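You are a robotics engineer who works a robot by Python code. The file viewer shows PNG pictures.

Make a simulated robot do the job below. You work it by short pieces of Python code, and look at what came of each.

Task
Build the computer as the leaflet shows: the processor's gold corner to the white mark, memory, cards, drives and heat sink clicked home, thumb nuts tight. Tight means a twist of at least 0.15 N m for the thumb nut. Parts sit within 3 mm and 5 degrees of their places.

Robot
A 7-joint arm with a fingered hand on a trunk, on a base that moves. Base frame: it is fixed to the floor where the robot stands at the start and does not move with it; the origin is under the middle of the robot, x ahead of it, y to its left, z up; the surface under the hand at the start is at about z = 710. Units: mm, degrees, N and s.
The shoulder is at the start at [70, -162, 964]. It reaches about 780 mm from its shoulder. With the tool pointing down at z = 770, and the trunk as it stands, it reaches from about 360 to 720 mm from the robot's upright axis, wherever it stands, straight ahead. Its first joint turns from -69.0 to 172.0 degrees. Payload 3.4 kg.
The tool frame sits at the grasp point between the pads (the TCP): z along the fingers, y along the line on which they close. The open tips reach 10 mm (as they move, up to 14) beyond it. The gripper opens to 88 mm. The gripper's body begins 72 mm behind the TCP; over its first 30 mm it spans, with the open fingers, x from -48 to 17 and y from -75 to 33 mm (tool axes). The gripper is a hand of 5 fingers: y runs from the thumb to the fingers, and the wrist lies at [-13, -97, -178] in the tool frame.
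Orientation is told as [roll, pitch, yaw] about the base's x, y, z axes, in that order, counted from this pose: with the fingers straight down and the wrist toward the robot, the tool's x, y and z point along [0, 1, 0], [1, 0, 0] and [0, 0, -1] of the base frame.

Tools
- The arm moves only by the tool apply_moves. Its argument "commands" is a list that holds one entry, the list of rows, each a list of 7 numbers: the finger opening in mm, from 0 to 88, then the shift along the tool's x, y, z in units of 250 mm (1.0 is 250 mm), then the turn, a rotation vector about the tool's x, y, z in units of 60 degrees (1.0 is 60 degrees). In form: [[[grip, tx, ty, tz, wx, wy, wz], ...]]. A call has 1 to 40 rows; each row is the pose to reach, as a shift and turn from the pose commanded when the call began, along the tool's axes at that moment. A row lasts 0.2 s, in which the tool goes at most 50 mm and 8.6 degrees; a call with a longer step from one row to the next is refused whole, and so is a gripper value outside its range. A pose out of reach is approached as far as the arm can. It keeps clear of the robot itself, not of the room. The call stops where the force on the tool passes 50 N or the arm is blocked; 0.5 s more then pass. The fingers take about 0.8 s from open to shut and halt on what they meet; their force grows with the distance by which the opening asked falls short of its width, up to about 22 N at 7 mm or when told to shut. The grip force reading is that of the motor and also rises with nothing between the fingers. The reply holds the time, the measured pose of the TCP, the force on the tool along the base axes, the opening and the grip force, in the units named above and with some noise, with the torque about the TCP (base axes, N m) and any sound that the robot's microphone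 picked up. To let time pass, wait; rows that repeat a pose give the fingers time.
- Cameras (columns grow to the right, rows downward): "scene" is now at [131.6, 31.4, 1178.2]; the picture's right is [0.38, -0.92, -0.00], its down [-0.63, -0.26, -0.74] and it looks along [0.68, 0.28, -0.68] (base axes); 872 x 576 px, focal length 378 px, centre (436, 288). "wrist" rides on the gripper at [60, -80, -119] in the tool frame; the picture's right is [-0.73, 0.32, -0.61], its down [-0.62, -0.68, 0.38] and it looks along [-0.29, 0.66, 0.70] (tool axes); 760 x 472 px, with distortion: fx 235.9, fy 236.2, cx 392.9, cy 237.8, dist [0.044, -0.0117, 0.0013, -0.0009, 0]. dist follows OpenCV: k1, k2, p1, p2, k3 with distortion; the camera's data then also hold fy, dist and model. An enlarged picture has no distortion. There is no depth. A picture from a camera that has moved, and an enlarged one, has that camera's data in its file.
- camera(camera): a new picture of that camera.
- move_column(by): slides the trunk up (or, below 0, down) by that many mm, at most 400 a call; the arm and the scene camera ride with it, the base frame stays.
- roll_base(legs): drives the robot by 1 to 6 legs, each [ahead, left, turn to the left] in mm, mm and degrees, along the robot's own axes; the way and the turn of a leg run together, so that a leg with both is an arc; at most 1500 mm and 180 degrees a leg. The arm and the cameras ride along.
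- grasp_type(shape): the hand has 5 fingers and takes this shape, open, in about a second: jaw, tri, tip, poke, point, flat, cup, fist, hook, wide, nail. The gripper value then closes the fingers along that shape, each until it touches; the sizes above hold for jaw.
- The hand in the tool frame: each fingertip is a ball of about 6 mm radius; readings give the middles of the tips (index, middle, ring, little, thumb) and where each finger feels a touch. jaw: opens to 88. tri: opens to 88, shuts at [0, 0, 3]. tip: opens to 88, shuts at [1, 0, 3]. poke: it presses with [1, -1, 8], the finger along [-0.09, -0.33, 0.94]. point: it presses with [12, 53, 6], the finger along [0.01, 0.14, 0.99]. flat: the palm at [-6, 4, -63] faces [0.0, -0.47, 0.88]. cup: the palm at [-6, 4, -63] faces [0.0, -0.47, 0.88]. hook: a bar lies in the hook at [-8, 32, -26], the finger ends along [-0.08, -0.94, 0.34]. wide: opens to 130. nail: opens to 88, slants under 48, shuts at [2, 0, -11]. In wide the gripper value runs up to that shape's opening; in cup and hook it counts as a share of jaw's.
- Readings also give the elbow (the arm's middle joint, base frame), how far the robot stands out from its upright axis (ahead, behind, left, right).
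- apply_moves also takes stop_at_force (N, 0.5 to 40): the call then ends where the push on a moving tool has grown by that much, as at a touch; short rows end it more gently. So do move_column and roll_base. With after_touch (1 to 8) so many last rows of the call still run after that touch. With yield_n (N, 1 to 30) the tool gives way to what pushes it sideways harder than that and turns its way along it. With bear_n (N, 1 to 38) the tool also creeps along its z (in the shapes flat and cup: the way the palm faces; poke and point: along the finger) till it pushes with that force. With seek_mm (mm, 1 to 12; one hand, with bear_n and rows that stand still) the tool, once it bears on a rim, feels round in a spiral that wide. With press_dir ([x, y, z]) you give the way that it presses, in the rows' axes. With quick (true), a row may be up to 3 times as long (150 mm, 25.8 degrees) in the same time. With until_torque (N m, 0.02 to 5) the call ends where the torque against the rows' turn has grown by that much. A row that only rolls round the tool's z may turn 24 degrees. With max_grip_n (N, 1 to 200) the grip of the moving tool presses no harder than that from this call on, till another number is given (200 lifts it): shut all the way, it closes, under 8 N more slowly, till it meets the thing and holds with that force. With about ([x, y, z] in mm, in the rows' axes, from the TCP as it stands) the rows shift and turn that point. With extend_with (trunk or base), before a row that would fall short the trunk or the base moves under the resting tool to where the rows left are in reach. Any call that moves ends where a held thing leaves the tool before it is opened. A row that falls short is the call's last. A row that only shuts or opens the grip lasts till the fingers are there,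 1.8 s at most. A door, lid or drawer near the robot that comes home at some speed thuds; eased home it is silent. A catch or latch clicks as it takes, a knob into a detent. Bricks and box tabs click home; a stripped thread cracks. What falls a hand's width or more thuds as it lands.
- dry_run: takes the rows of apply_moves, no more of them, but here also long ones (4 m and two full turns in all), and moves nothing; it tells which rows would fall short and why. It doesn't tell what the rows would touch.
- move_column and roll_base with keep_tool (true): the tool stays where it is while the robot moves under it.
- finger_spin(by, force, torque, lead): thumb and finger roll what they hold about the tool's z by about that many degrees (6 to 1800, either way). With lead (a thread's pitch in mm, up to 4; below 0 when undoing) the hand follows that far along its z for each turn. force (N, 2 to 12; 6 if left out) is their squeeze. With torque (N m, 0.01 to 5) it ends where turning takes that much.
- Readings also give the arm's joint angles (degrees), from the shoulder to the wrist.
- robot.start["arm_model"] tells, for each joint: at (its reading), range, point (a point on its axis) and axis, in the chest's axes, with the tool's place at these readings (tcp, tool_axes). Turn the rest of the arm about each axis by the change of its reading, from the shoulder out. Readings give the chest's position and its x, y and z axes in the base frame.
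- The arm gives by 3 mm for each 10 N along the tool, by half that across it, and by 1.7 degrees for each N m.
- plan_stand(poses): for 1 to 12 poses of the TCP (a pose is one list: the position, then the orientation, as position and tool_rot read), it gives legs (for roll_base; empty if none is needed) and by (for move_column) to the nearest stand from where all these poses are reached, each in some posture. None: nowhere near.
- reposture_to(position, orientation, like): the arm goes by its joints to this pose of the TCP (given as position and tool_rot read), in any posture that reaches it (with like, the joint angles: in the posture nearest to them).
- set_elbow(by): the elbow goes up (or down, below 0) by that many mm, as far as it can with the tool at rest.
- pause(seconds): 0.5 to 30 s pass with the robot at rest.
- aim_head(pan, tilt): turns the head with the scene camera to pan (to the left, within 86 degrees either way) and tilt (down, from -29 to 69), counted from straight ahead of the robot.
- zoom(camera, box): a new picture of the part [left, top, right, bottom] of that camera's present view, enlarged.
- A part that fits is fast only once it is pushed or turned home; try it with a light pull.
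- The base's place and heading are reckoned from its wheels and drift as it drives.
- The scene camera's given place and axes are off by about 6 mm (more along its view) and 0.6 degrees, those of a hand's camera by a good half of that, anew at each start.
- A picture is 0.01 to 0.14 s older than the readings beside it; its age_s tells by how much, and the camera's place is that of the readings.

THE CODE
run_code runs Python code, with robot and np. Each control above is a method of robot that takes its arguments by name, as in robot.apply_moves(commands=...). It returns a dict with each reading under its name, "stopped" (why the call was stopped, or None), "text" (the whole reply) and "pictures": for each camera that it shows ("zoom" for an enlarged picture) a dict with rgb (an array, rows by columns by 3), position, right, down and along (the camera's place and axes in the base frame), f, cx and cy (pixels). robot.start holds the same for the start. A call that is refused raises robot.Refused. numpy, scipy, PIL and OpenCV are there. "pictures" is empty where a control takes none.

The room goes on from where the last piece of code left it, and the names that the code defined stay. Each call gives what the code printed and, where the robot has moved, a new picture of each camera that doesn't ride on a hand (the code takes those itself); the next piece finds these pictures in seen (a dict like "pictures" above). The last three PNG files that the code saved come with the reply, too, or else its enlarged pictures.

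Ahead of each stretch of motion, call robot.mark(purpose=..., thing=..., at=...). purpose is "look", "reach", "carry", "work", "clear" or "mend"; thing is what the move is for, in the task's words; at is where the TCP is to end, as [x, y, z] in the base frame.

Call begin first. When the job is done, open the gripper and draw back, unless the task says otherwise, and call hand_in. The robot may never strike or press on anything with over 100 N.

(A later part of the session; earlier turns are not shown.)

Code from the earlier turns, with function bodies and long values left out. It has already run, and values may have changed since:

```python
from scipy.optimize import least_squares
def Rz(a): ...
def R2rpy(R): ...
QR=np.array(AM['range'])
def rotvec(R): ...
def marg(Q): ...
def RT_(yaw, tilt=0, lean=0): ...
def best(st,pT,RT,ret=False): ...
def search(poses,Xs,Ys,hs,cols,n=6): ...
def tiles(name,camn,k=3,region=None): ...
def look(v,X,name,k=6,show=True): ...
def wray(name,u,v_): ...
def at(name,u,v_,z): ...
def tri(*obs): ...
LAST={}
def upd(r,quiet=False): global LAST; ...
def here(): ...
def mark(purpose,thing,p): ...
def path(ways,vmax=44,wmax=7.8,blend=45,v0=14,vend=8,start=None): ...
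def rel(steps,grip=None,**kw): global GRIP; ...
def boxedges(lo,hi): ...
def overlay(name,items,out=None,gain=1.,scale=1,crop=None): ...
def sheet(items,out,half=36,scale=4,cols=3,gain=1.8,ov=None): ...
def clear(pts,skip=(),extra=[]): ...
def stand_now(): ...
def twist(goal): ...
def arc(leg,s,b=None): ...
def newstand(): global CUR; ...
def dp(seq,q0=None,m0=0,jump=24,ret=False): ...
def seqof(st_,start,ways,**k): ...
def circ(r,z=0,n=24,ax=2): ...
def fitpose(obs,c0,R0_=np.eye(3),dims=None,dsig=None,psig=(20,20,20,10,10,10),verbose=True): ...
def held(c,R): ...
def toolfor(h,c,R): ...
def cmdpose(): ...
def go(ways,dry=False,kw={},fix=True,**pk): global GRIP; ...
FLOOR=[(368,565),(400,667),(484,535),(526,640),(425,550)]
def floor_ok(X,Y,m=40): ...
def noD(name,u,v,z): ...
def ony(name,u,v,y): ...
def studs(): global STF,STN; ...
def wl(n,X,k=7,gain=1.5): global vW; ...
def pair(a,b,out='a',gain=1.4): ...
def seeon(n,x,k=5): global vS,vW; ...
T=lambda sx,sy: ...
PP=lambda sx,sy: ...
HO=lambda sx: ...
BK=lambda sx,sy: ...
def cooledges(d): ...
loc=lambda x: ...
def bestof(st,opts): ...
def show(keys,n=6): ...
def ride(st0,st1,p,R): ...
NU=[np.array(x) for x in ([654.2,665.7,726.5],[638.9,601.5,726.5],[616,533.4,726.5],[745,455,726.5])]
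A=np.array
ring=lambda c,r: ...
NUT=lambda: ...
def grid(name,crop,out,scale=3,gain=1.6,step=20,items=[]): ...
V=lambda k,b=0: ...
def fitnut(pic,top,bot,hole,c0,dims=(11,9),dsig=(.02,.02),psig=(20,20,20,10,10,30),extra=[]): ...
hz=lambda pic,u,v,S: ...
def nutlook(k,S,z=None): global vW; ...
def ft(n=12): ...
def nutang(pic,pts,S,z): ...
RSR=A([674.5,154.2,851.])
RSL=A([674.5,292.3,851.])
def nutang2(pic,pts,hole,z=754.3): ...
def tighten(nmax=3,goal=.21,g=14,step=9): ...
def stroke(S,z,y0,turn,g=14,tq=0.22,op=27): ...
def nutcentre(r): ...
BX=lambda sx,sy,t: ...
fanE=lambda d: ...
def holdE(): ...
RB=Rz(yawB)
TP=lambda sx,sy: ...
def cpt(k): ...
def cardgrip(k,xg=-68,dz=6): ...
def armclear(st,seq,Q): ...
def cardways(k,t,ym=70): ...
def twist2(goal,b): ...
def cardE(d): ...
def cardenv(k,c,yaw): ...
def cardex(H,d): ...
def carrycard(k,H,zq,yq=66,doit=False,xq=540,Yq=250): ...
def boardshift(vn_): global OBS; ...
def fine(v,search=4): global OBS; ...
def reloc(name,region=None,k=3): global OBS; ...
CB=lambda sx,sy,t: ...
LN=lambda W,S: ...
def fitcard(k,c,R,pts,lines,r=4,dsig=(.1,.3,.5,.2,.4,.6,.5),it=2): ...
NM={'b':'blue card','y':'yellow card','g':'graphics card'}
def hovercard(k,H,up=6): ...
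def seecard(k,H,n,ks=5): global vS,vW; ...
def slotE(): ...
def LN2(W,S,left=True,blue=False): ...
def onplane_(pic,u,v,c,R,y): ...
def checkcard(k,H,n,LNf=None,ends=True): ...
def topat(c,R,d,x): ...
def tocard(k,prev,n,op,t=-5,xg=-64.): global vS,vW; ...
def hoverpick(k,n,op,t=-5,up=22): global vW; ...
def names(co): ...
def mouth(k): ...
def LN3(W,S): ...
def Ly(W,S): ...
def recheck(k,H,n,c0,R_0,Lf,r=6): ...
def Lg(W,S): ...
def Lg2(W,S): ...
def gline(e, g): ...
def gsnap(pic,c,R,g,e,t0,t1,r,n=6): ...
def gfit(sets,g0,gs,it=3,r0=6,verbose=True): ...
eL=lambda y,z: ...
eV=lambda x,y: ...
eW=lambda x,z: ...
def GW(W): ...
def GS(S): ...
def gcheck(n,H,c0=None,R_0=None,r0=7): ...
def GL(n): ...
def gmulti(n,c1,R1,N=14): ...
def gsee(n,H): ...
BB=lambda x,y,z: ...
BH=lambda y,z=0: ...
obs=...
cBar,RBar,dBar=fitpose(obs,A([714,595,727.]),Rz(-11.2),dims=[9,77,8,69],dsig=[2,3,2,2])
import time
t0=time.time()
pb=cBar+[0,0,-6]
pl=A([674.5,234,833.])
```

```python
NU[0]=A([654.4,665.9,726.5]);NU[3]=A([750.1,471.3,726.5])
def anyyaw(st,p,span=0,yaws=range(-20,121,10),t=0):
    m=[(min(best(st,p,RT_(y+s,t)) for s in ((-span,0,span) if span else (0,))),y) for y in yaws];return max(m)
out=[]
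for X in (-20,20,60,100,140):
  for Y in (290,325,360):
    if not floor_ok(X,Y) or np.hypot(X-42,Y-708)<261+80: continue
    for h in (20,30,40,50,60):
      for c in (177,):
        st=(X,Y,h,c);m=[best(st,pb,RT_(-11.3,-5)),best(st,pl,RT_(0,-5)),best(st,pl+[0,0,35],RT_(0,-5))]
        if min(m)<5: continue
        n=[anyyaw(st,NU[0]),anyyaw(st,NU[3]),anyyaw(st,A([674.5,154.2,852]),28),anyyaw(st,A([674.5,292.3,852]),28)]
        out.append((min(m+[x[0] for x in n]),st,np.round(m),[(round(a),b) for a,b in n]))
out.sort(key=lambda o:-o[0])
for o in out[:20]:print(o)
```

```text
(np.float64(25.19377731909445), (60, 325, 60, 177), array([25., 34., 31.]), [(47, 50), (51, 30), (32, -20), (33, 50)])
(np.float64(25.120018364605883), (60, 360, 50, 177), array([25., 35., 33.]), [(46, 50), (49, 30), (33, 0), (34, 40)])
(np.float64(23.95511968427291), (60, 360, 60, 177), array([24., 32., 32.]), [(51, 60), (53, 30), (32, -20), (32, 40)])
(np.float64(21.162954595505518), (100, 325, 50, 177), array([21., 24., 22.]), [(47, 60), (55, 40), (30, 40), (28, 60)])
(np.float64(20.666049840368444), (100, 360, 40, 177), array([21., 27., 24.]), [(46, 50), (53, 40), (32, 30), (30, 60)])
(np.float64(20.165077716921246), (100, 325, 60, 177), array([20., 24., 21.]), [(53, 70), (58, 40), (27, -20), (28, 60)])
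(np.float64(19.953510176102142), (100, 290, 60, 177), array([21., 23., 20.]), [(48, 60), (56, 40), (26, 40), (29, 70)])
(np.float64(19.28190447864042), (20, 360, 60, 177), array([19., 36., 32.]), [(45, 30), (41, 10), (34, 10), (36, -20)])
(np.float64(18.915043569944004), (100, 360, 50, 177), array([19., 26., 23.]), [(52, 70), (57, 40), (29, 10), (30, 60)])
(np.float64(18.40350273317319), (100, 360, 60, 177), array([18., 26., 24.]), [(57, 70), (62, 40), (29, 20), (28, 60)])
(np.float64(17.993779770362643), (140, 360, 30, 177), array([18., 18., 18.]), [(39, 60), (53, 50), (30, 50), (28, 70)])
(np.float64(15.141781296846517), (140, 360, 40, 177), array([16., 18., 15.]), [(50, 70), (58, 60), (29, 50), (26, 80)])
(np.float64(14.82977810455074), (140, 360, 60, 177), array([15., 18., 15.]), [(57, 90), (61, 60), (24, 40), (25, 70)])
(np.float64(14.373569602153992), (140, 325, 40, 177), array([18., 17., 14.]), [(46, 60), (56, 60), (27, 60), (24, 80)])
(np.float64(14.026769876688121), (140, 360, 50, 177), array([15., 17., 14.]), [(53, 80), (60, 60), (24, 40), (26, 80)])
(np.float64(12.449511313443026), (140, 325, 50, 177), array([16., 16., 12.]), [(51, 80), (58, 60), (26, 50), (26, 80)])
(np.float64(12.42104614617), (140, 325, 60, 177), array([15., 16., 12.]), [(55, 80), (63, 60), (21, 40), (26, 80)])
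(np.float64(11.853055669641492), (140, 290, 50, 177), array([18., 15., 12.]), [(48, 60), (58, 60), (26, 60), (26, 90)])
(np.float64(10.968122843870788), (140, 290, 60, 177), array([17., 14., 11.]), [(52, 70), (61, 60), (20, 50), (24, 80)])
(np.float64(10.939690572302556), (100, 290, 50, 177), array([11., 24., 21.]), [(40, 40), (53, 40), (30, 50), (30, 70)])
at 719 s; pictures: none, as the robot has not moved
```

```python
BS=(60,342,54,177)
pg=cBar+RBar@[0,11,-1.2];Rg=RT_(-11.3,0)
st0=stand_now();p0,R_=here();leg=twist(BS[:3]);print(st0,leg,[np.round(arc(leg,s)) for s in (.3,.6)])
for ym,mid_ in ((30,A([590,285,880.])),(10,A([600,280,880.])),(45,A([600,280,880.]))):
    Rm=RT_(ym,0)
    ways=[(p0+[0,0,32],R_,46),(mid_,Rm,40)];rd=[ride(st0,tuple(arc(leg,s))+(st0[3],),mid_,Rm) for s in np.linspace(0,1,25)]
    B=BS[:3]+(st0[3],)
    w2=[(pg+[-25,0,55],Rg),(pg+[0,0,22],Rg),(pg,Rg),(pg+[0,0,40],Rg),(A([660,380,890.]),RT_(-3)),(A([674.5,234,875]),RT_(0)),(A([674.5,234,838]),RT_(0))]
    seq=seqof(st0,(p0,R_),ways)+seqof(B,rd[-1],w2);m,Q=dp(seq,A(LAST['joint angles']),ret=True)
    print(ym,clear(path(ways,blend=14),skip=('cg',)),clear(rd),np.round(rd[-1][0]),m)
    if Q is not None: print(np.round(Q[::4]))
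```

```text
(np.float64(109.36878609605262), np.float64(288.7830866036458), np.float64(20.66672108795885), np.float64(168.5)) [-5.38707833506455, 68.81850216661715, 33.33327891204115] [array([ 95., 309.,  31.]), array([ 82., 325.,  41.])]
30 {'cy': (35, 12)} {} [464. 603. 880.] 6.227391033105273
[[  75.   65.  -98.  105.  102.  -42.  -39.]
 [  94.   68. -114.  118.   75.  -36.   11.]
 [ 101.   63. -121.  128.   44.  -50.   68.]
 [ 103.   58. -128.  122.   39.  -57.   92.]
 [  94.   52. -124.  101.   44.  -64.  106.]
 [  86.   38. -127.   63.   63.  -60.  111.]
 [  98.   56. -132.   88.   54.  -62.  113.]
 [ 104.   95. -118.  117.   45.  -75.   89.]
 [ 105.  117. -121.  110.   43.  -55.   65.]]
10 {'cy': (36, 12)} {} [475. 604. 880.] 5.896053623968977
[[  75.   65.  -98.  105.  102.  -42.  -39.]
 [  93.   68. -114.  118.   73.  -36.   14.]
 [ 100.   63. -121.  127.   43.  -52.   71.]
 [ 109.   52. -132.  129.   41.  -65.  105.]
 [  99.   48. -131.  102.   48.  -65.  114.]
 [  80.   34. -125.   52.   65.  -55.  106.]
 [ 100.   64. -130.   96.   50.  -66.  111.]
 [ 104.  103. -116.  118.   44.  -72.   81.]]
45 {'cy': (35, 12)} {} [475. 604. 880.] 6.25048419732348
[[  75.   65.  -98.  105.  102.  -42.  -39.]
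 [  95.   67. -114.  117.   78.  -36.    8.]
 [ 104.   64. -124.  124.   52.  -42.   54.]
 [  96.   61. -120.  114.   41.  -53.   82.]
 [  94.   52. -124.   97.   45.  -60.  104.]
 [  86.   38. -127.   63.   63.  -60.  111.]
 [  92.   58. -123.   88.   52.  -66.  110.]
 [ 104.   95. -118.  117.   45.  -75.   89.]
 [ 105.  117. -121.  110.   43.  -55.   65.]]
at 719 s; pictures: none, as the robot has not moved
```

```python
print(QR.T);mm=marg(Q);i=mm.argmin();print(i,Q[i],seq[i][1],R2rpy(seq[i][2]),np.round(mm))
for B3 in [(60,342,54),(30,350,50),(60,360,45),(20,360,55),(40,360,40),(80,360,35)]:
    B=B3+(168.5,);leg=twist(B3);mid_=A([600,280,880.]);Rm=RT_(35,0);ways=[(p0+[0,0,32],R_,46),(mid_,Rm,40)];e=ride(st0,B,mid_,Rm)
    w2=[(pg+[-25,0,55],Rg),(pg+[0,0,22],Rg),(pg,Rg)];w3=[(pg+[0,0,40],Rg),(A([660,380,890.]),RT_(-3)),(A([674.5,234,875]),RT_(0)),(A([674.5,234,838]),RT_(0))]
    print(B3,dp(seqof(st0,(p0,R_),ways),A(LAST['joint angles'])),dp(seqof(B,e,w2)),dp(seqof(B,(pg,Rg),w3)),best(B,pg,Rg,True),best(B,A([674.5,234,838]),RT_(0),True))
```

```text
[[ -66.  -23. -147.    2. -164.  -81. -172.]
 [ 170.  147.  147.  144.  164.   81.  172.]]
27 [  92.98   85.92 -110.37  112.78   44.83  -74.7    96.71] [668.29 412.71 872.3 ] [ 0.    0.   -4.21] [39. 35. 33. 30. 27. 24. 22. 20. 20. 22. 24. 25. 27. 25. 22. 21. 21. 19. 18. 19. 20. 22. 19. 19. 15. 15.  8.  6.  6. 10. 14. 19. 26.]
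(60, 342, 54) 17.503418149056657 17.412492380764167 8.18341087462003 (np.float64(25.7494048227448), array([  74.95,   33.8 , -117.84,   47.5 ,   60.98,  -55.25,  103.84])) (np.float64(34.01308865584406), array([ 23.69, 111.64, -73.94, 109.99,  31.17, -31.51, 108.39]))
(30, 350, 50) 17.503418149056657 -40 5.2793683971912895 (np.float64(5.417809584432177), array([ 56.53,  13.32,  -4.58,  20.42, -22.07, -56.6 ,  63.71])) (np.float64(42.28504575617332), array([ 37.46, 103.71, -75.07, 101.71,  45.32, -35.98,  84.91]))
(60, 360, 45) 17.503418149056657 17.409519341637747 3.888966490680821 (np.float64(24.98258931144997), array([  74.58,   22.13, -118.73,   39.98,   63.26,  -54.01,   98.8 ])) (np.float64(35.55431203262896), array([ -4.61, 109.36, -43.4 , 108.45,  33.28, -31.69, 107.26]))
(20, 360, 55) 17.503418149056657 17.404317696455838 17.657166946630632 (np.float64(18.107685981174534), array([ 48.74,  20.94,  -3.43,  33.11, -15.33, -61.86,  60.4 ])) (np.float64(38.28785384760431), array([ 55.39, 108.71, -93.71,  98.42,  48.66, -32.58,  78.95]))
(40, 360, 40) 17.503418149056657 -50 -50 (-50, None) (np.float64(41.69648818754278), array([-23.68, 104.42, -15.65, 102.3 ,  43.67, -35.5 ,  91.75]))
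(80, 360, 35) 17.503418149056657 13.131944021389181 -40 (np.float64(13.131944021389181), array([ 53.41,  -6.33,   1.56,  28.13, -37.51, -60.65,  62.07])) (np.float64(32.768043295001405), array([-31.88, 103.64,  -4.14, 111.23,  38.41, -43.14,  95.17]))
at 719 s; pictures: none, as the robot has not moved
```

```python
BS=(55,346,55);mid_=A([600,280,880.]);Rm=RT_(35,0)
ways=[(p0+[0,0,32],R_,46),(mid_,Rm,40)]
mark('clear',NM['g'],mid_);rel([[0,0,0]],grip=46);go(ways,blend=14,v0=8)
mark('reach','red bar',pg)
r=robot.roll_base(legs=[twist(BS)]);newstand();upd(r)
r=upd(robot.aim_head(pan=-52,tilt=48),True);vS=reloc('S131',(0,150,872,576))
```

```text
t720.0 p [585.1  261.02 822.  ] rpy [ 1.3   2.1  89.07] F [ 0.03  0.09 -0.8 ] M [-0.01, -0.03, -0.03] w 46.3 gf 0.1 q [64, 65, -83, 106, 96, -48, -36] | mean force: [-0.5, 0.74, -1.99] ; joints allow a turn about the tool's z of: [80.0, -110.0]
t722.5 p [600.83 279.83 879.8 ] rpy [-0.    0.4  35.17] F [ 0.03 -0.22  0.3 ] M [-0.02, -0.02, -0.01] w 41.0 gf 0.1 q [68, 65, -80, 126, 48, -63, 53] | joints allow a turn about the tool's z of: [20.0, -140.0]
t724.7 p [469.33 617.45 880.5 ] rpy [ 0.    0.4  70.17] F [0.07 0.19 0.4 ] M [-0.01, 0.01, -0.03] w 41.0 gf 0.0 q [68, 65, -80, 126, 48, -63, 53] | 
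S131 board 6 table 24 med 0.49 d [0.0, 0.06, 0.07, -0.01, 0.03, -0.01]
base [ 56.31 344.45  54.89] tool [470.72 613.89 880.8 ] [-0.    0.4  69.69]
at 726 s; pictures: scene, 2410_zoom.png, 2411_zoom.png, 2412_zoom.png
```

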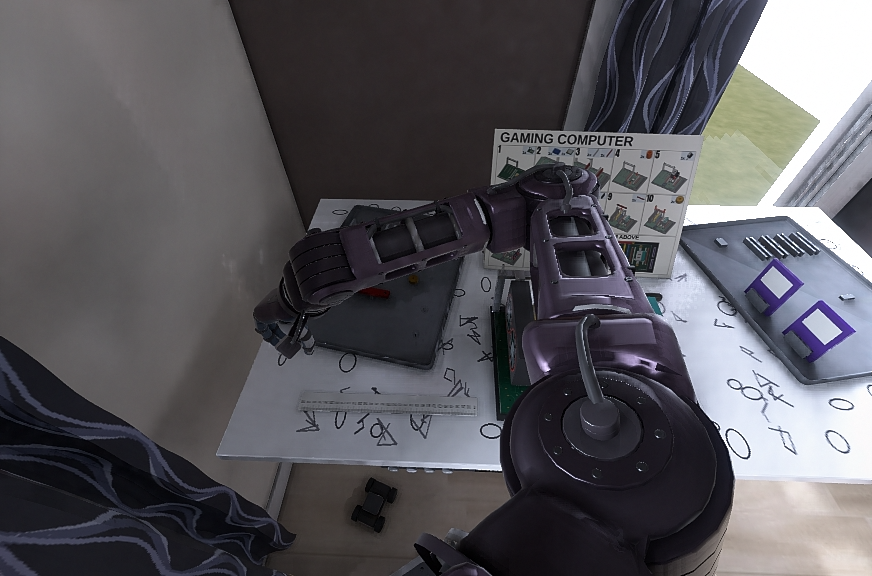

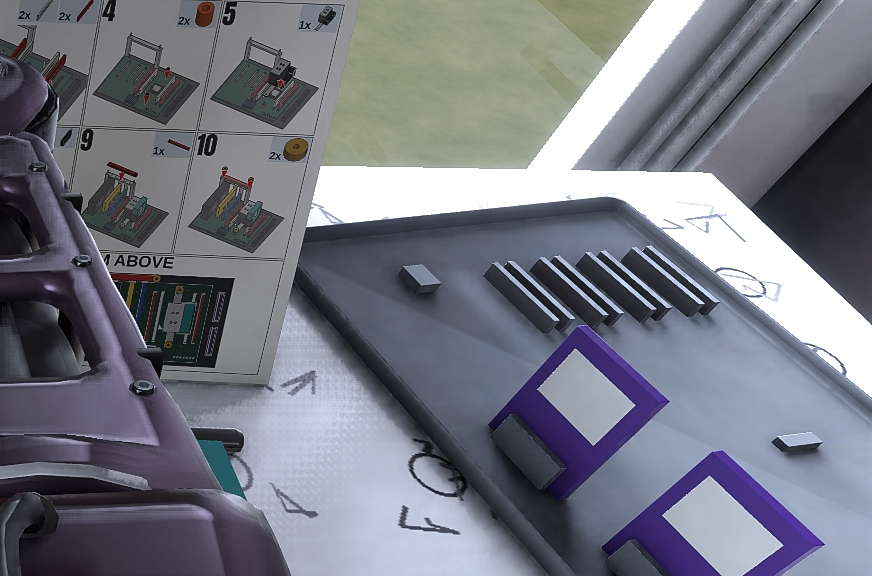

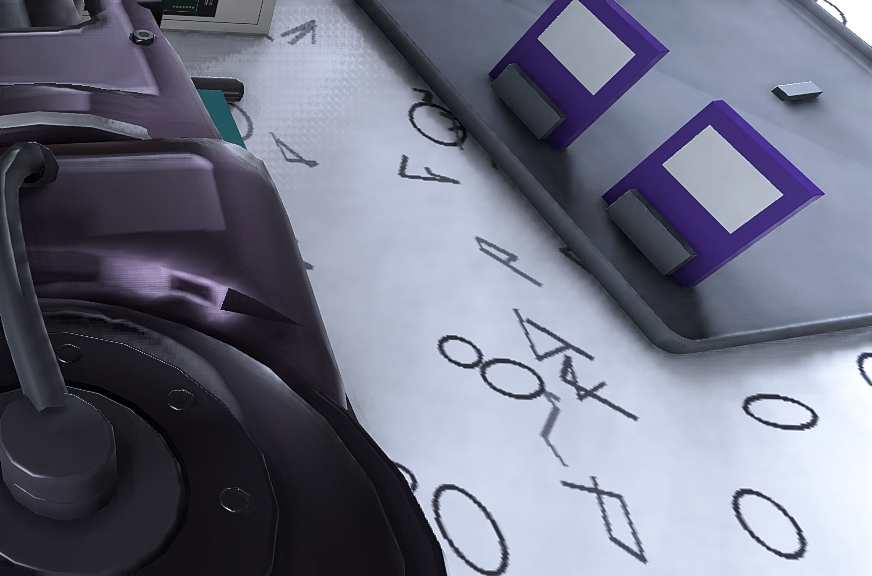

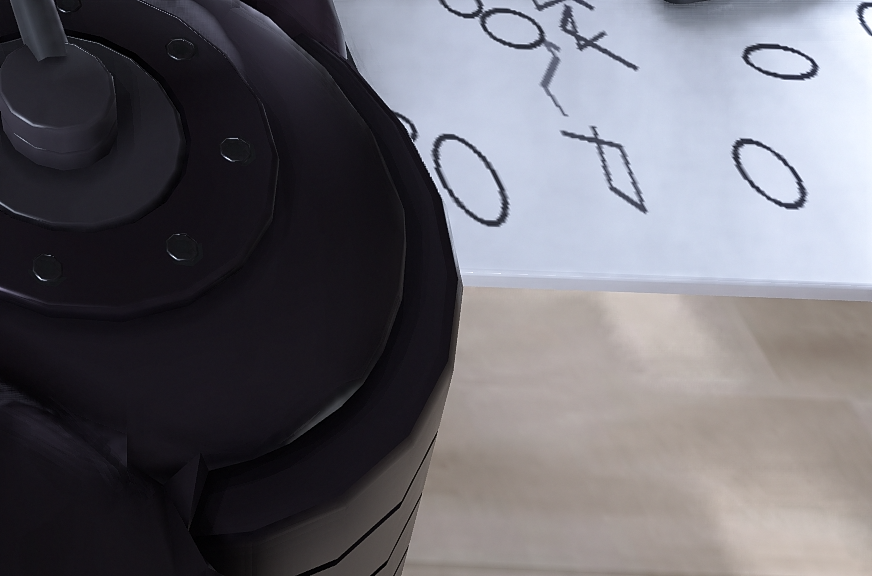

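```python
def barE(d): 
    return boxedges([-d[0],-d[1],-d[2]],[d[0],d[1],0])
def baritems(c,R,d): return [(c,R,barE(d))]+[(c+R@[0,s*d[3],0],R,circ(3.15)) for s in (-1,1)]
ways=[(pg+[-25,0,62],Rg,34),(pg+[0,0,20],Rg,34)]
print(clear(path(ways,blend=25)))
r=go(ways,blend=25);print(r['fingertips'])
vW=tiles('W132','wrist',3,(0,0,760,472));fine(vW);look(vW,cBar,'W132a',1.8,False);overlay('W132a',baritems(cBar,RBar,dBar),'a',1.6,1.4)
vS=tiles('S132','scene',3,(150,150,700,500));fine(vS);look(vS,cBar,'S132a',6,False);overlay('S132a',baritems(cBar,RBar,dBar),'b',1.8,1.2)
```

```text
{}
t729.1 p [716.32 606.39 749.3 ] rpy [  0.     0.   -11.21] F [1.03 0.48 0.4 ] M [0.0, -0.05, 0.0] w 34.4 gf 0.0 q [69, 41, -95, 55, 46, -66, 99] | joints allow a turn about the tool's z of: [30.0, -60.0]
[[7.0, 23.3, 3.6], [-6.7, 22.7, 3.2], [-22.0, -4.8, -46.6], [-29.7, -6.3, -51.3], [-0.5, -23.5, 2.2]]
W132 board 0 table 1 med 0.07 d [0.01, -0.03, -0.01, 0.02, 0.01, -0.0]
S132 board 1 table 21 med 0.11 d [0.02, 0.01, 0.03, 0.0, 0.03, 0.0]
at 729 s; pictures: scene, a.png, b.png
```

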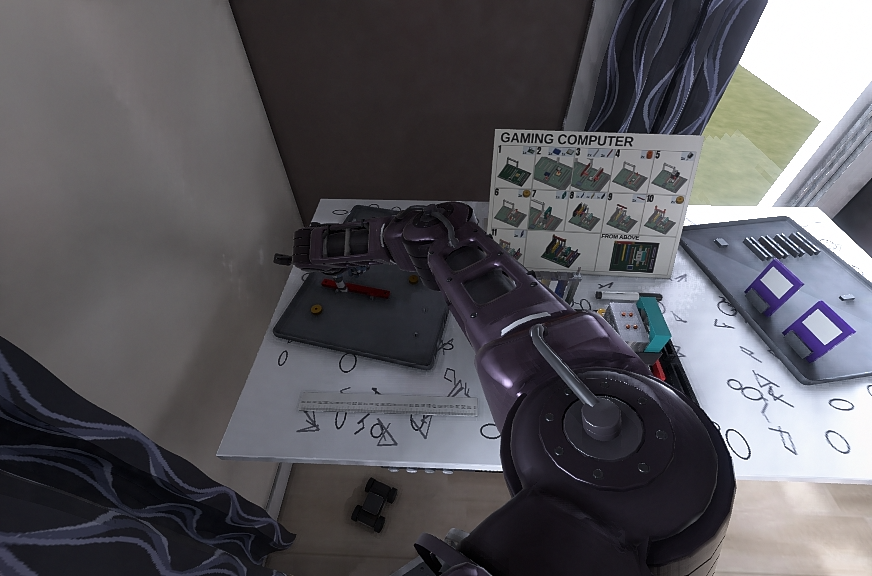

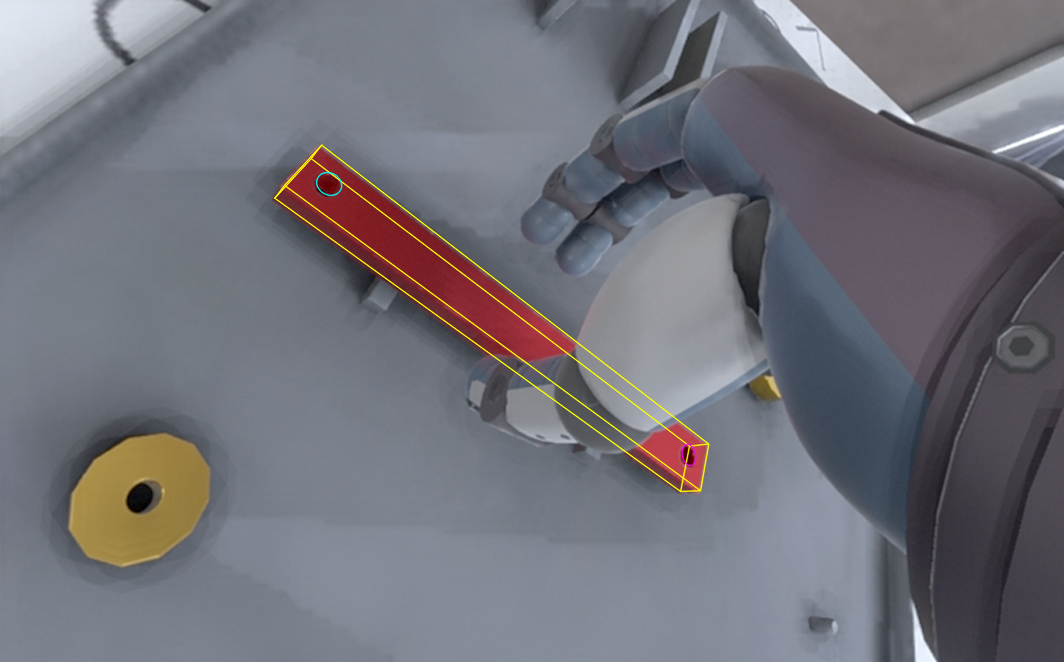

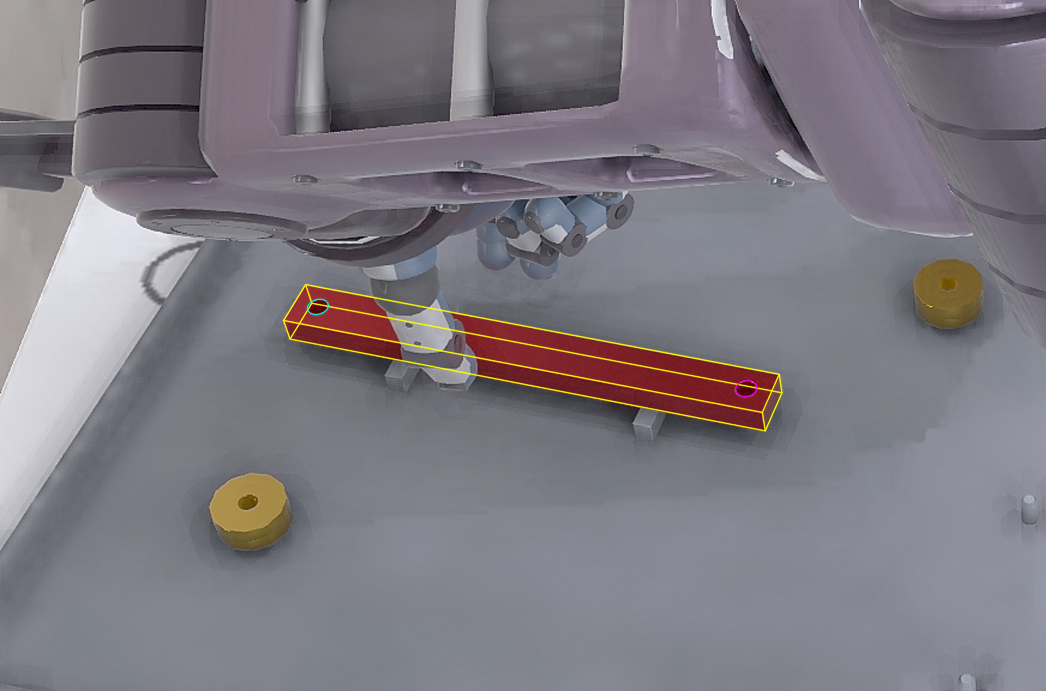

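```python
r=go([(pg,Rg,26)],vend=5,vmax=12,kw=dict(stop_at_force=4))
r=rel([[0,0,0]]*2,grip=0,max_grip_n=9);print(r['fingertips'])
HB=held(cBar,RBar);print(HB[0])
vW=tiles('W133','wrist',3,(0,0,760,472));fine(vW);look(vW,cBar,'W133a',1.8,False);overlay('W133a',baritems(cBar,RBar,dBar),'a',1.6,1.4)
p0,R_=here();st0=stand_now()
for ym in (0,12,22):
  for mid in (A([680,420,885.]),A([700,430,890.])):
    w3=[(p0+[0,0,35],R_),(mid,RT_(ym)),(A([674.5,234,885]),RT_(0)),(A([674.5,234,866]),RT_(0))]
    ex=[(HB[0]+HB[1]@[0,y,-4],9) for y in np.linspace(-70,70,9)]
    print(ym,mid,dp(seqof(st0,(p0,R_),w3),A(LAST['joint angles'])),clear(path(w3,blend=25),extra=ex));go(w3,dry=True,blend=25)
```

```text
t730.4 p [716.44 604.93 729.2 ] rpy [  0.    -0.1  -11.21] F [-0.75  0.28  0.2 ] M [0.0, -0.02, 0.06] w 28.3 gf 0.1 q [66, 38, -94, 51, 45, -63, 99] | joints allow a turn about the tool's z of: [20.0, -50.0]
t732.3 p [716.5  604.81 729.2 ] rpy [  0.    -0.1  -11.21] F [-0.13 -0.06 -0.5 ] M [-0.03, -0.03, -0.01] w 14.3 gf 9.1 q [66, 38, -94, 51, 45, -63, 99] | mean force: [-0.1, 0.05, 0.05] ; touch: [[7.4, 7.0, 2.7], [-6.9, 7.4, 2.2], -, -, [0.2, -9.3, 1.7]] ; joints allow a turn about the tool's z of: [20.0, -50.0]
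[[7.0, 11.2, 2.5], [-6.2, 11.1, 2.8], [-19.9, -6.5, -51.7], [-30.2, -7.2, -56.5], [-0.3, -12.6, 2.2]]
[-10.21  -0.25  -1.24]
W133 board 0 table 1 med 0.24 d [0.02, 0.11, 0.02, -0.06, 0.01, 0.03]
0 [680. 420. 885.] 10.081946112906632 {'postL': (3, 24), 'postR': (3, 16), 'rail': (23, 16), 'kb': (23, 17), 'ky': (23, 19), 'kg': (23, 22), 'cg': (30, 21)}
13 rows: every row is in reach
0 [700. 430. 890.] 6.110850842147754 {'postL': (3, 24), 'postR': (3, 16), 'rail': (23, 16), 'kb': (23, 17), 'ky': (23, 19), 'kg': (23, 22), 'cg': (30, 21)}
13 rows: every row is in reach
12 [680. 420. 885.] 2.826171437875381 {'postL': (3, 24), 'postR': (3, 16), 'rail': (23, 16), 'kb': (23, 17), 'ky': (23, 19), 'kg': (23, 22), 'cg': (30, 21)}
13 rows: every row is in reach
12 [700. 430. 890.] 13.750432943678021 {'postL': (3, 24), 'postR': (3, 16), 'rail': (23, 16), 'kb': (23, 17), 'ky': (23, 19), 'kg': (23, 22), 'cg': (30, 21)}
13 rows: every row is in reach
22 [680. 420. 885.] 10.245961108681612 {'postL': (3, 24), 'postR': (3, 16), 'rail': (23, 16), 'kb': (23, 17), 'ky': (23, 19), 'kg': (23, 22), 'cg': (30, 21)}
13 rows: every row is in reach
22 [700. 430. 890.] 20.928083187206195 {'postL': (3, 24), 'postR': (3, 16), 'rail': (23, 16), 'kb': (23, 17), 'ky': (23, 19), 'kg': (23, 22), 'cg': (30, 21)}
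13 rows: every row is in reach
at 732 s; pictures: scene, a.png
```

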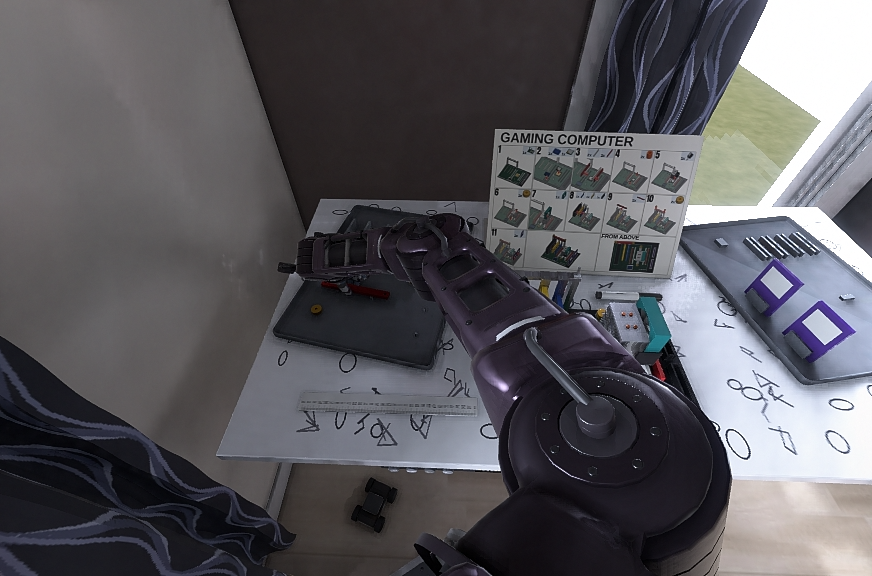

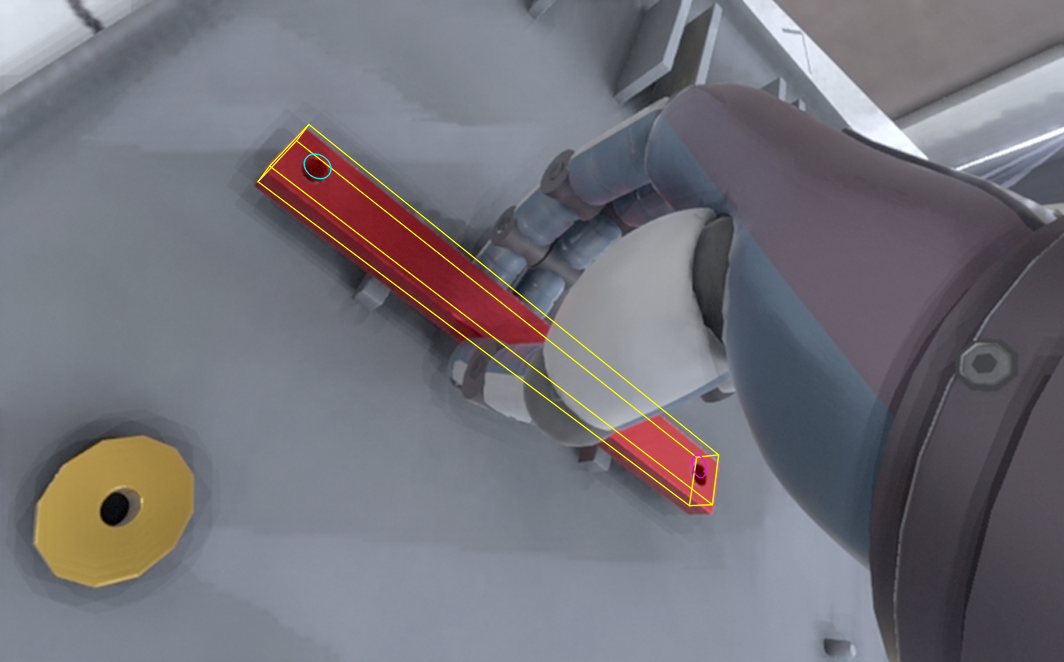

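```python
cSeat=(A(RSR)+A(RSL))/2;cSeat[2]=839.;print(RSR,RSL,cSeat)
pt,Rt=toolfor(HB,cSeat+[0,0,28],RB);print(pt,R2rpy(Rt))
w3=[(p0+[0,0,35],R_),(A([700,430,890.]),RT_(15)),(pt+[0,4,19],Rt),(pt,Rt)]
mark('carry','red bar',pt-[0,0,28]);r=go(w3,blend=25,v0=8,vend=5,vmax=40);print(r['fingertips'])
def seebar(n,H):
    global vS,vW
    p,R=here();c=p+R@H[0];Rc=R@H[1]
    vW=tiles('W%d'%n,'wrist',3,(0,0,760,472));fine(vW);look(vW,c,'W%da'%n,1.8,False)
    look(vW,c+Rc@[0,69,-14],'W%db'%n,6,False);look(vW,c+Rc@[0,-69,-14],'W%dc'%n,8,False)
    vS=tiles('S%d'%n,'scene',3,(250,150,872,520));fine(vS);look(vS,c,'S%da'%n,6,False)
    p,R=here();return p+R@H[0],R@H[1]
c1,R1=seebar(134,HB);it=baritems(c1,R1,dBar)+[(A(s),np.eye(3),circ(2.5)) for s in (RSR,RSL)]
grid('W134b',(130,60,630,420),'a',2.2,1.6,items=it);grid('W134c',(130,60,630,420),'b',2.2,1.6,items=it);overlay('S134a',it,'c',1.5,1.3)
```

```text
[674.5 154.2 851. ] [674.5 292.3 851. ] [674.5  223.25 839.  ]
[674.75 233.46 865.78] [ 0.07  0.09 -0.02]
t736.3 p [675.25 235.1  867.4 ] rpy [ 0.    0.3  -0.02] F [-0.01 -0.32 -0.7 ] M [-0.03, 0.0, 0.01] w 14.1 gf 9.2 q [78, 116, -102, 112, 48, -50, 73] | touch: [[6.9, 7.2, 3.3], [-6.8, 6.1, 2.6], -, -, [0.0, -8.2, 1.5]] ; joints allow a turn about the tool's z of: [40.0, -20.0]
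[[7.0, 11.2, 2.5], [-6.2, 11.1, 2.8], [-21.4, -3.6, -54.7], [-30.5, -3.7, -58.7], [-0.3, -12.6, 2.2]]
W134 board 2 table 5 med 0.73 d [0.18, 0.08, -0.29, -0.0, 0.04, -0.04]
S134 board 9 table 16 med 0.4 d [-0.01, 0.04, 0.1, 0.03, 0.01, 0.04]
at 736 s; pictures: scene, a.png, b.png, c.png
```

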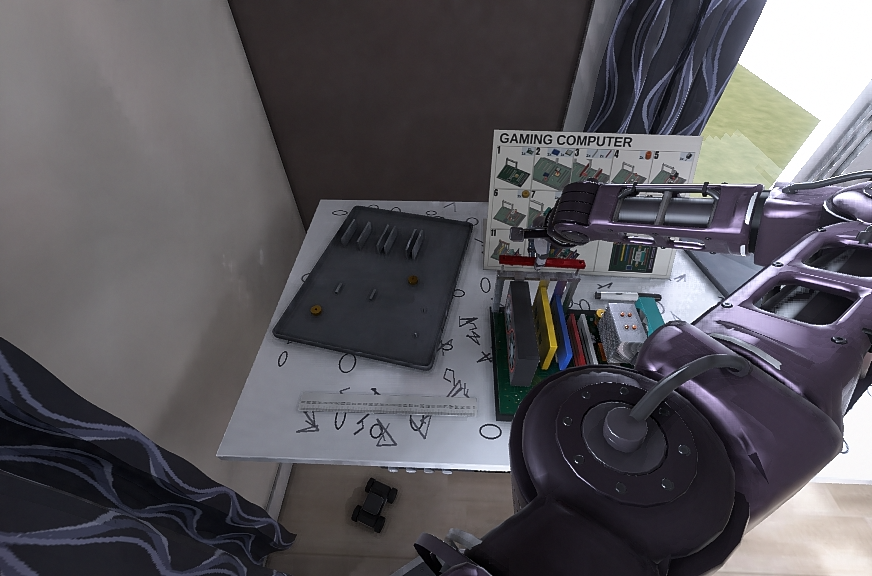

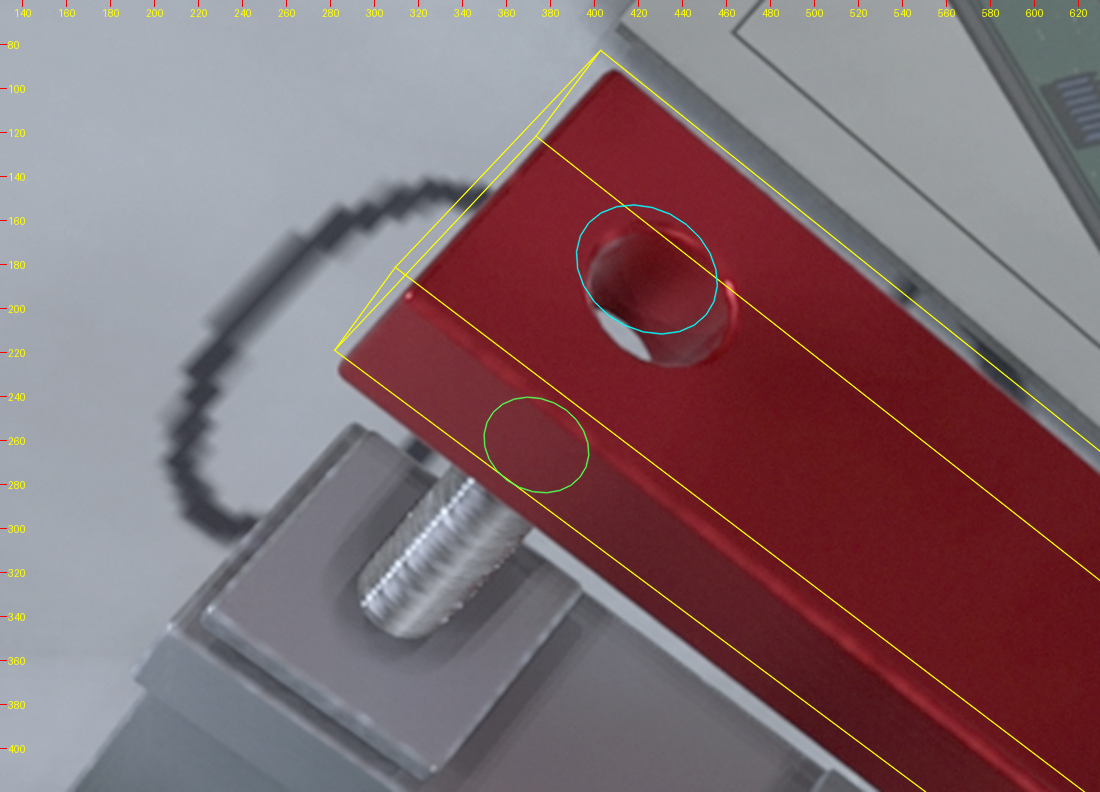

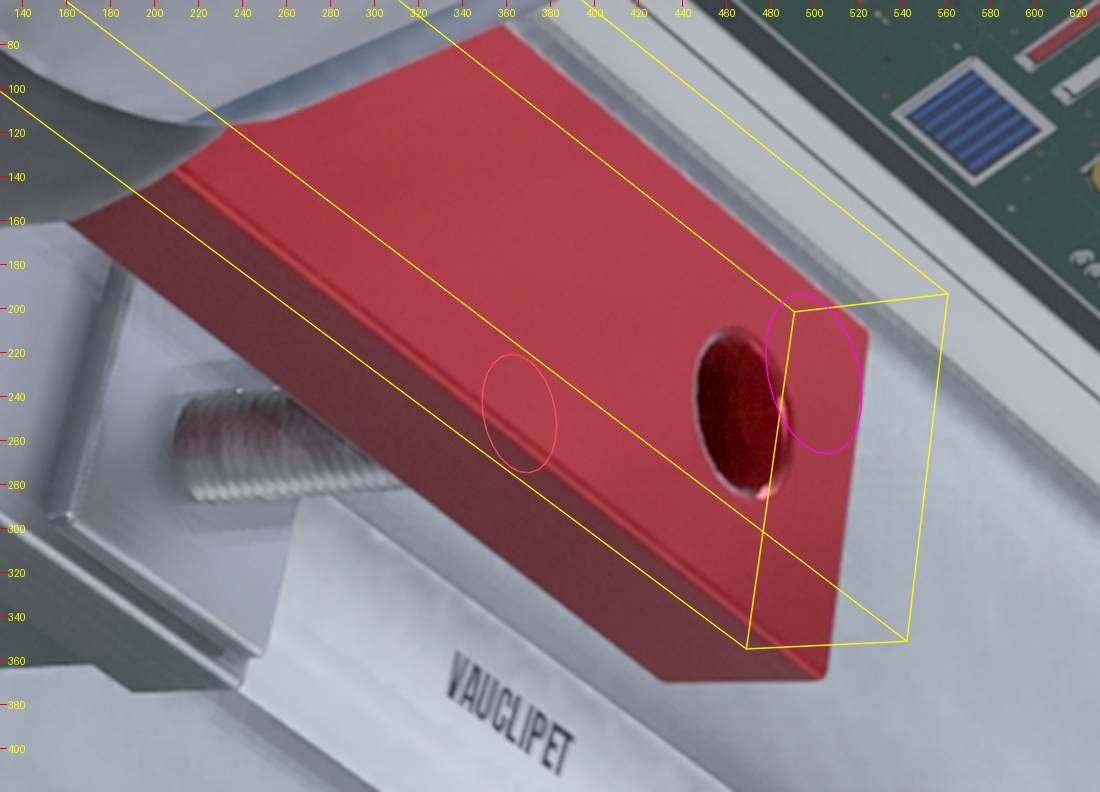

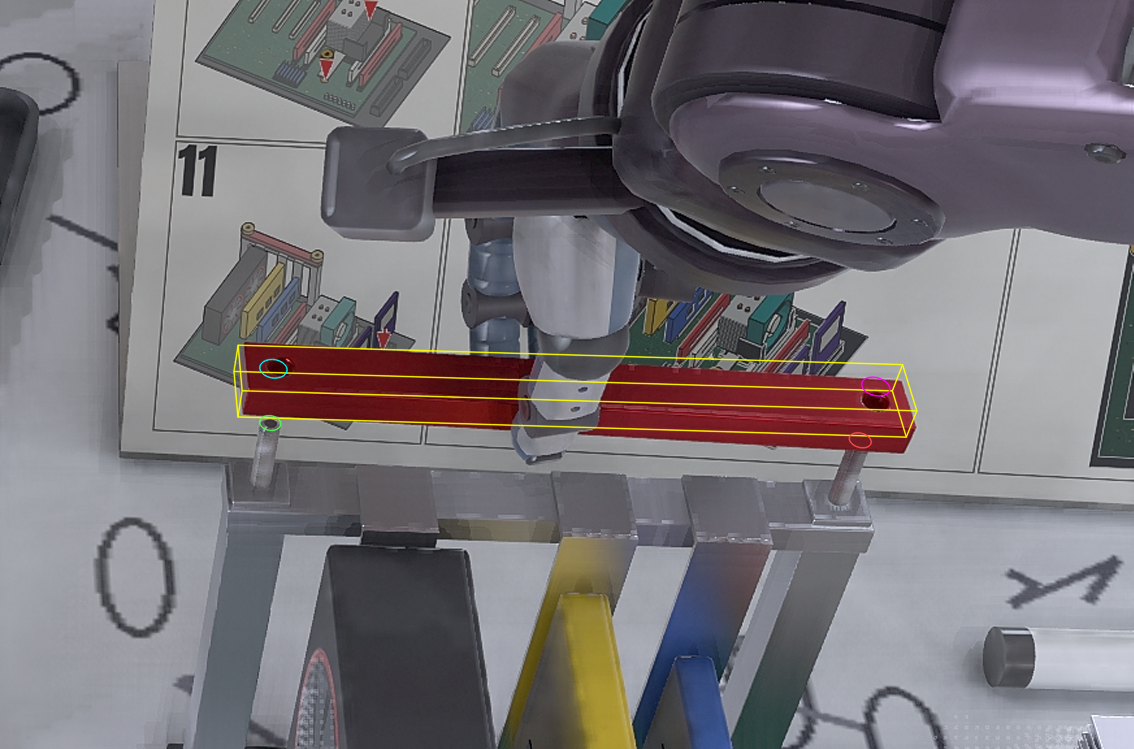

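```python
look(vS,A([674.5,292.3,852]),'S134b',22,False);look(vS,A([674.5,154.2,852]),'S134c',22,False)
grid('S134b',(236,60,636,520),'a',2,2.4);grid('S134c',(236,60,636,520),'b',2,2.0)
```

```text
at 736 s; pictures: a.png, b.png
```

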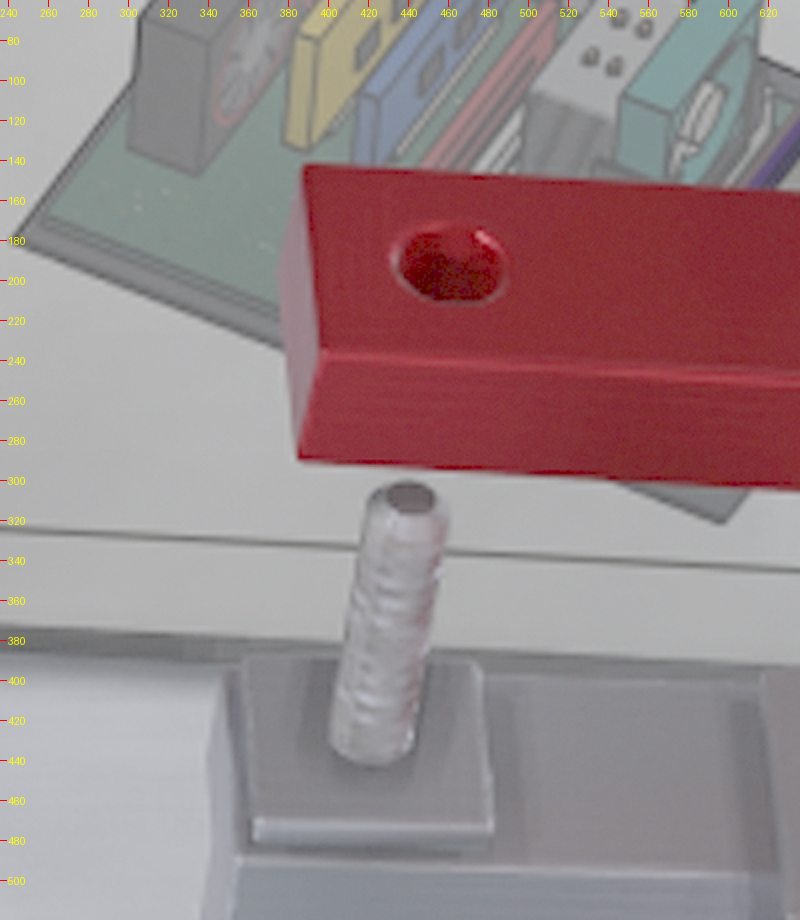

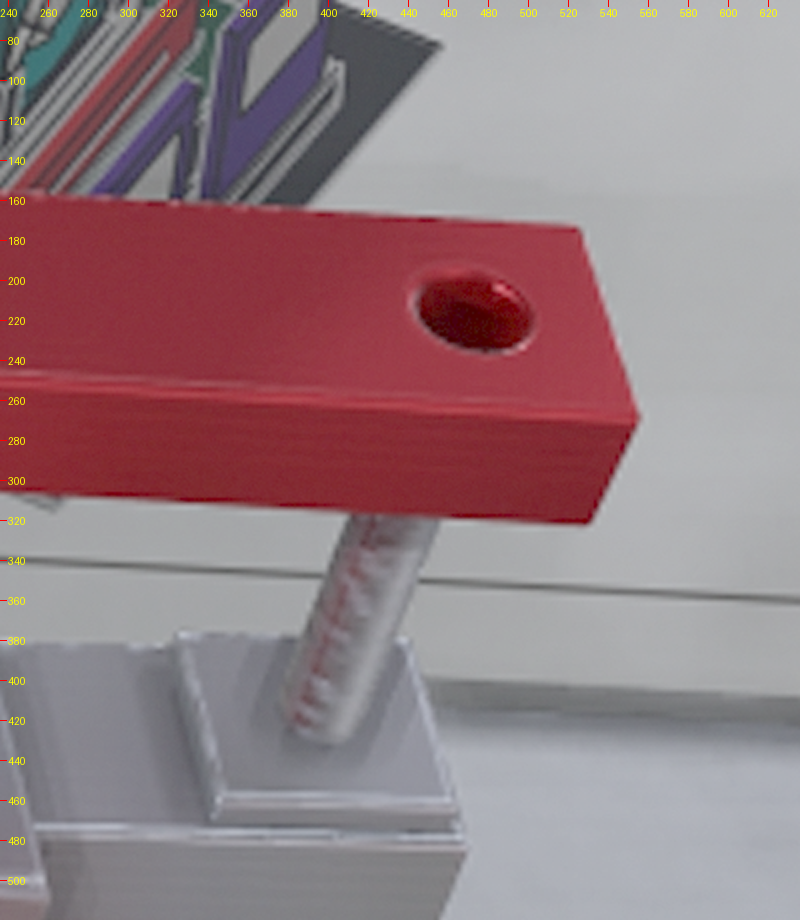

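```python
obs=[('S134b',387,142,BB(1,1,0)),('S134b',396.5,234.5,BB(-1,1,0)),('S134b',384,290,BB(-1,1,1)),('S134b',461,191,BH(1)),('S134c',526,173,BB(1,-1,0)),('S134c',556.5,268,BB(-1,-1,0)),('S134c',531,322,BB(-1,-1,1)),('S134c',473.5,215.5,BH(-1)),
('W134b',408.5,89,BB(1,1,0)),('W134b',313,195,BB(-1,1,0)),('W134b',282,229,BB(-1,1,1)),('W134b',430.5,194.5,BH(1)),('W134c',525.5,210,BB(1,-1,0)),('W134c',505,369,BB(-1,-1,0)),('W134c',431,370,BB(-1,-1,1)),('W134c',467,247,BH(-1))]
c2,R2,db=fitpose(obs,c1,R1,dims=dBar,dsig=[.2,.3,.3,.2])
def axisxy(obs,x0):
    def res(x):
        o=[]
        for p_,u,v in obs:
            C,d=wray(p_,u,v);n=np.cross([0,0,1.],d);o.append((A([x[0],x[1],0])-C)@n/np.linalg.norm(n))
        return o
    s=least_squares(res,x0[:2]);return s.x,np.round(s.fun,2)
print('L',axisxy([('W134b',314,330),('W134b',357,285),('S134b',441,308),('S134b',421.5,428)],A(RSL)),tri(('W134b',314,330),('S134b',421.5,428)))
print('R',axisxy([('W134c',225,262),('W134c',290,260),('S134c',432,320),('S134c',397,410)],A(RSR)),tri(('W134c',222,263),('S134c',394,419)))
print('holes bottom',c2+R2@BH(1,1)(db),c2+R2@BH(-1,1)(db),np.degrees(rotvec(R2@RB.T)),'tool',here()[0],cmdpose())
print(hz('S134b',441,308,A(RSL)))
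```

```text
c [672.52 223.67 868.1 ] rot [3.1, -0.35, 0.73] dims [ 7.77 76.82  8.44 69.07] sd [0.24, 0.13, 0.34, 0.24, 0.78, 0.17, 0.09, 0.14, 0.18, 0.14] res [0.5 1.1 0.7 0.8 0.7 1.2 0.9 1.1 0.1 0.7 0.5 0.2 0.2 0.5 1.  0.5]
L (array([674.69, 292.16]), array([-0.12,  0.12, -0.09,  0.09])) [673.87 292.27 831.95   0.03]
R (array([674.13, 154.31]), array([-0.2 ,  0.2 ,  0.01, -0.01])) [674.37 154.19 830.72   0.12]
holes bottom [671.83 293.09 863.31] [673.24 155.15 856.02] [ 3.03 -0.14  0.73] tool [674.66 234.84 867.4 ] [673.77 232.98 866.02]
[674.5  292.29 851.05]
at 736 s; pictures: scene
```

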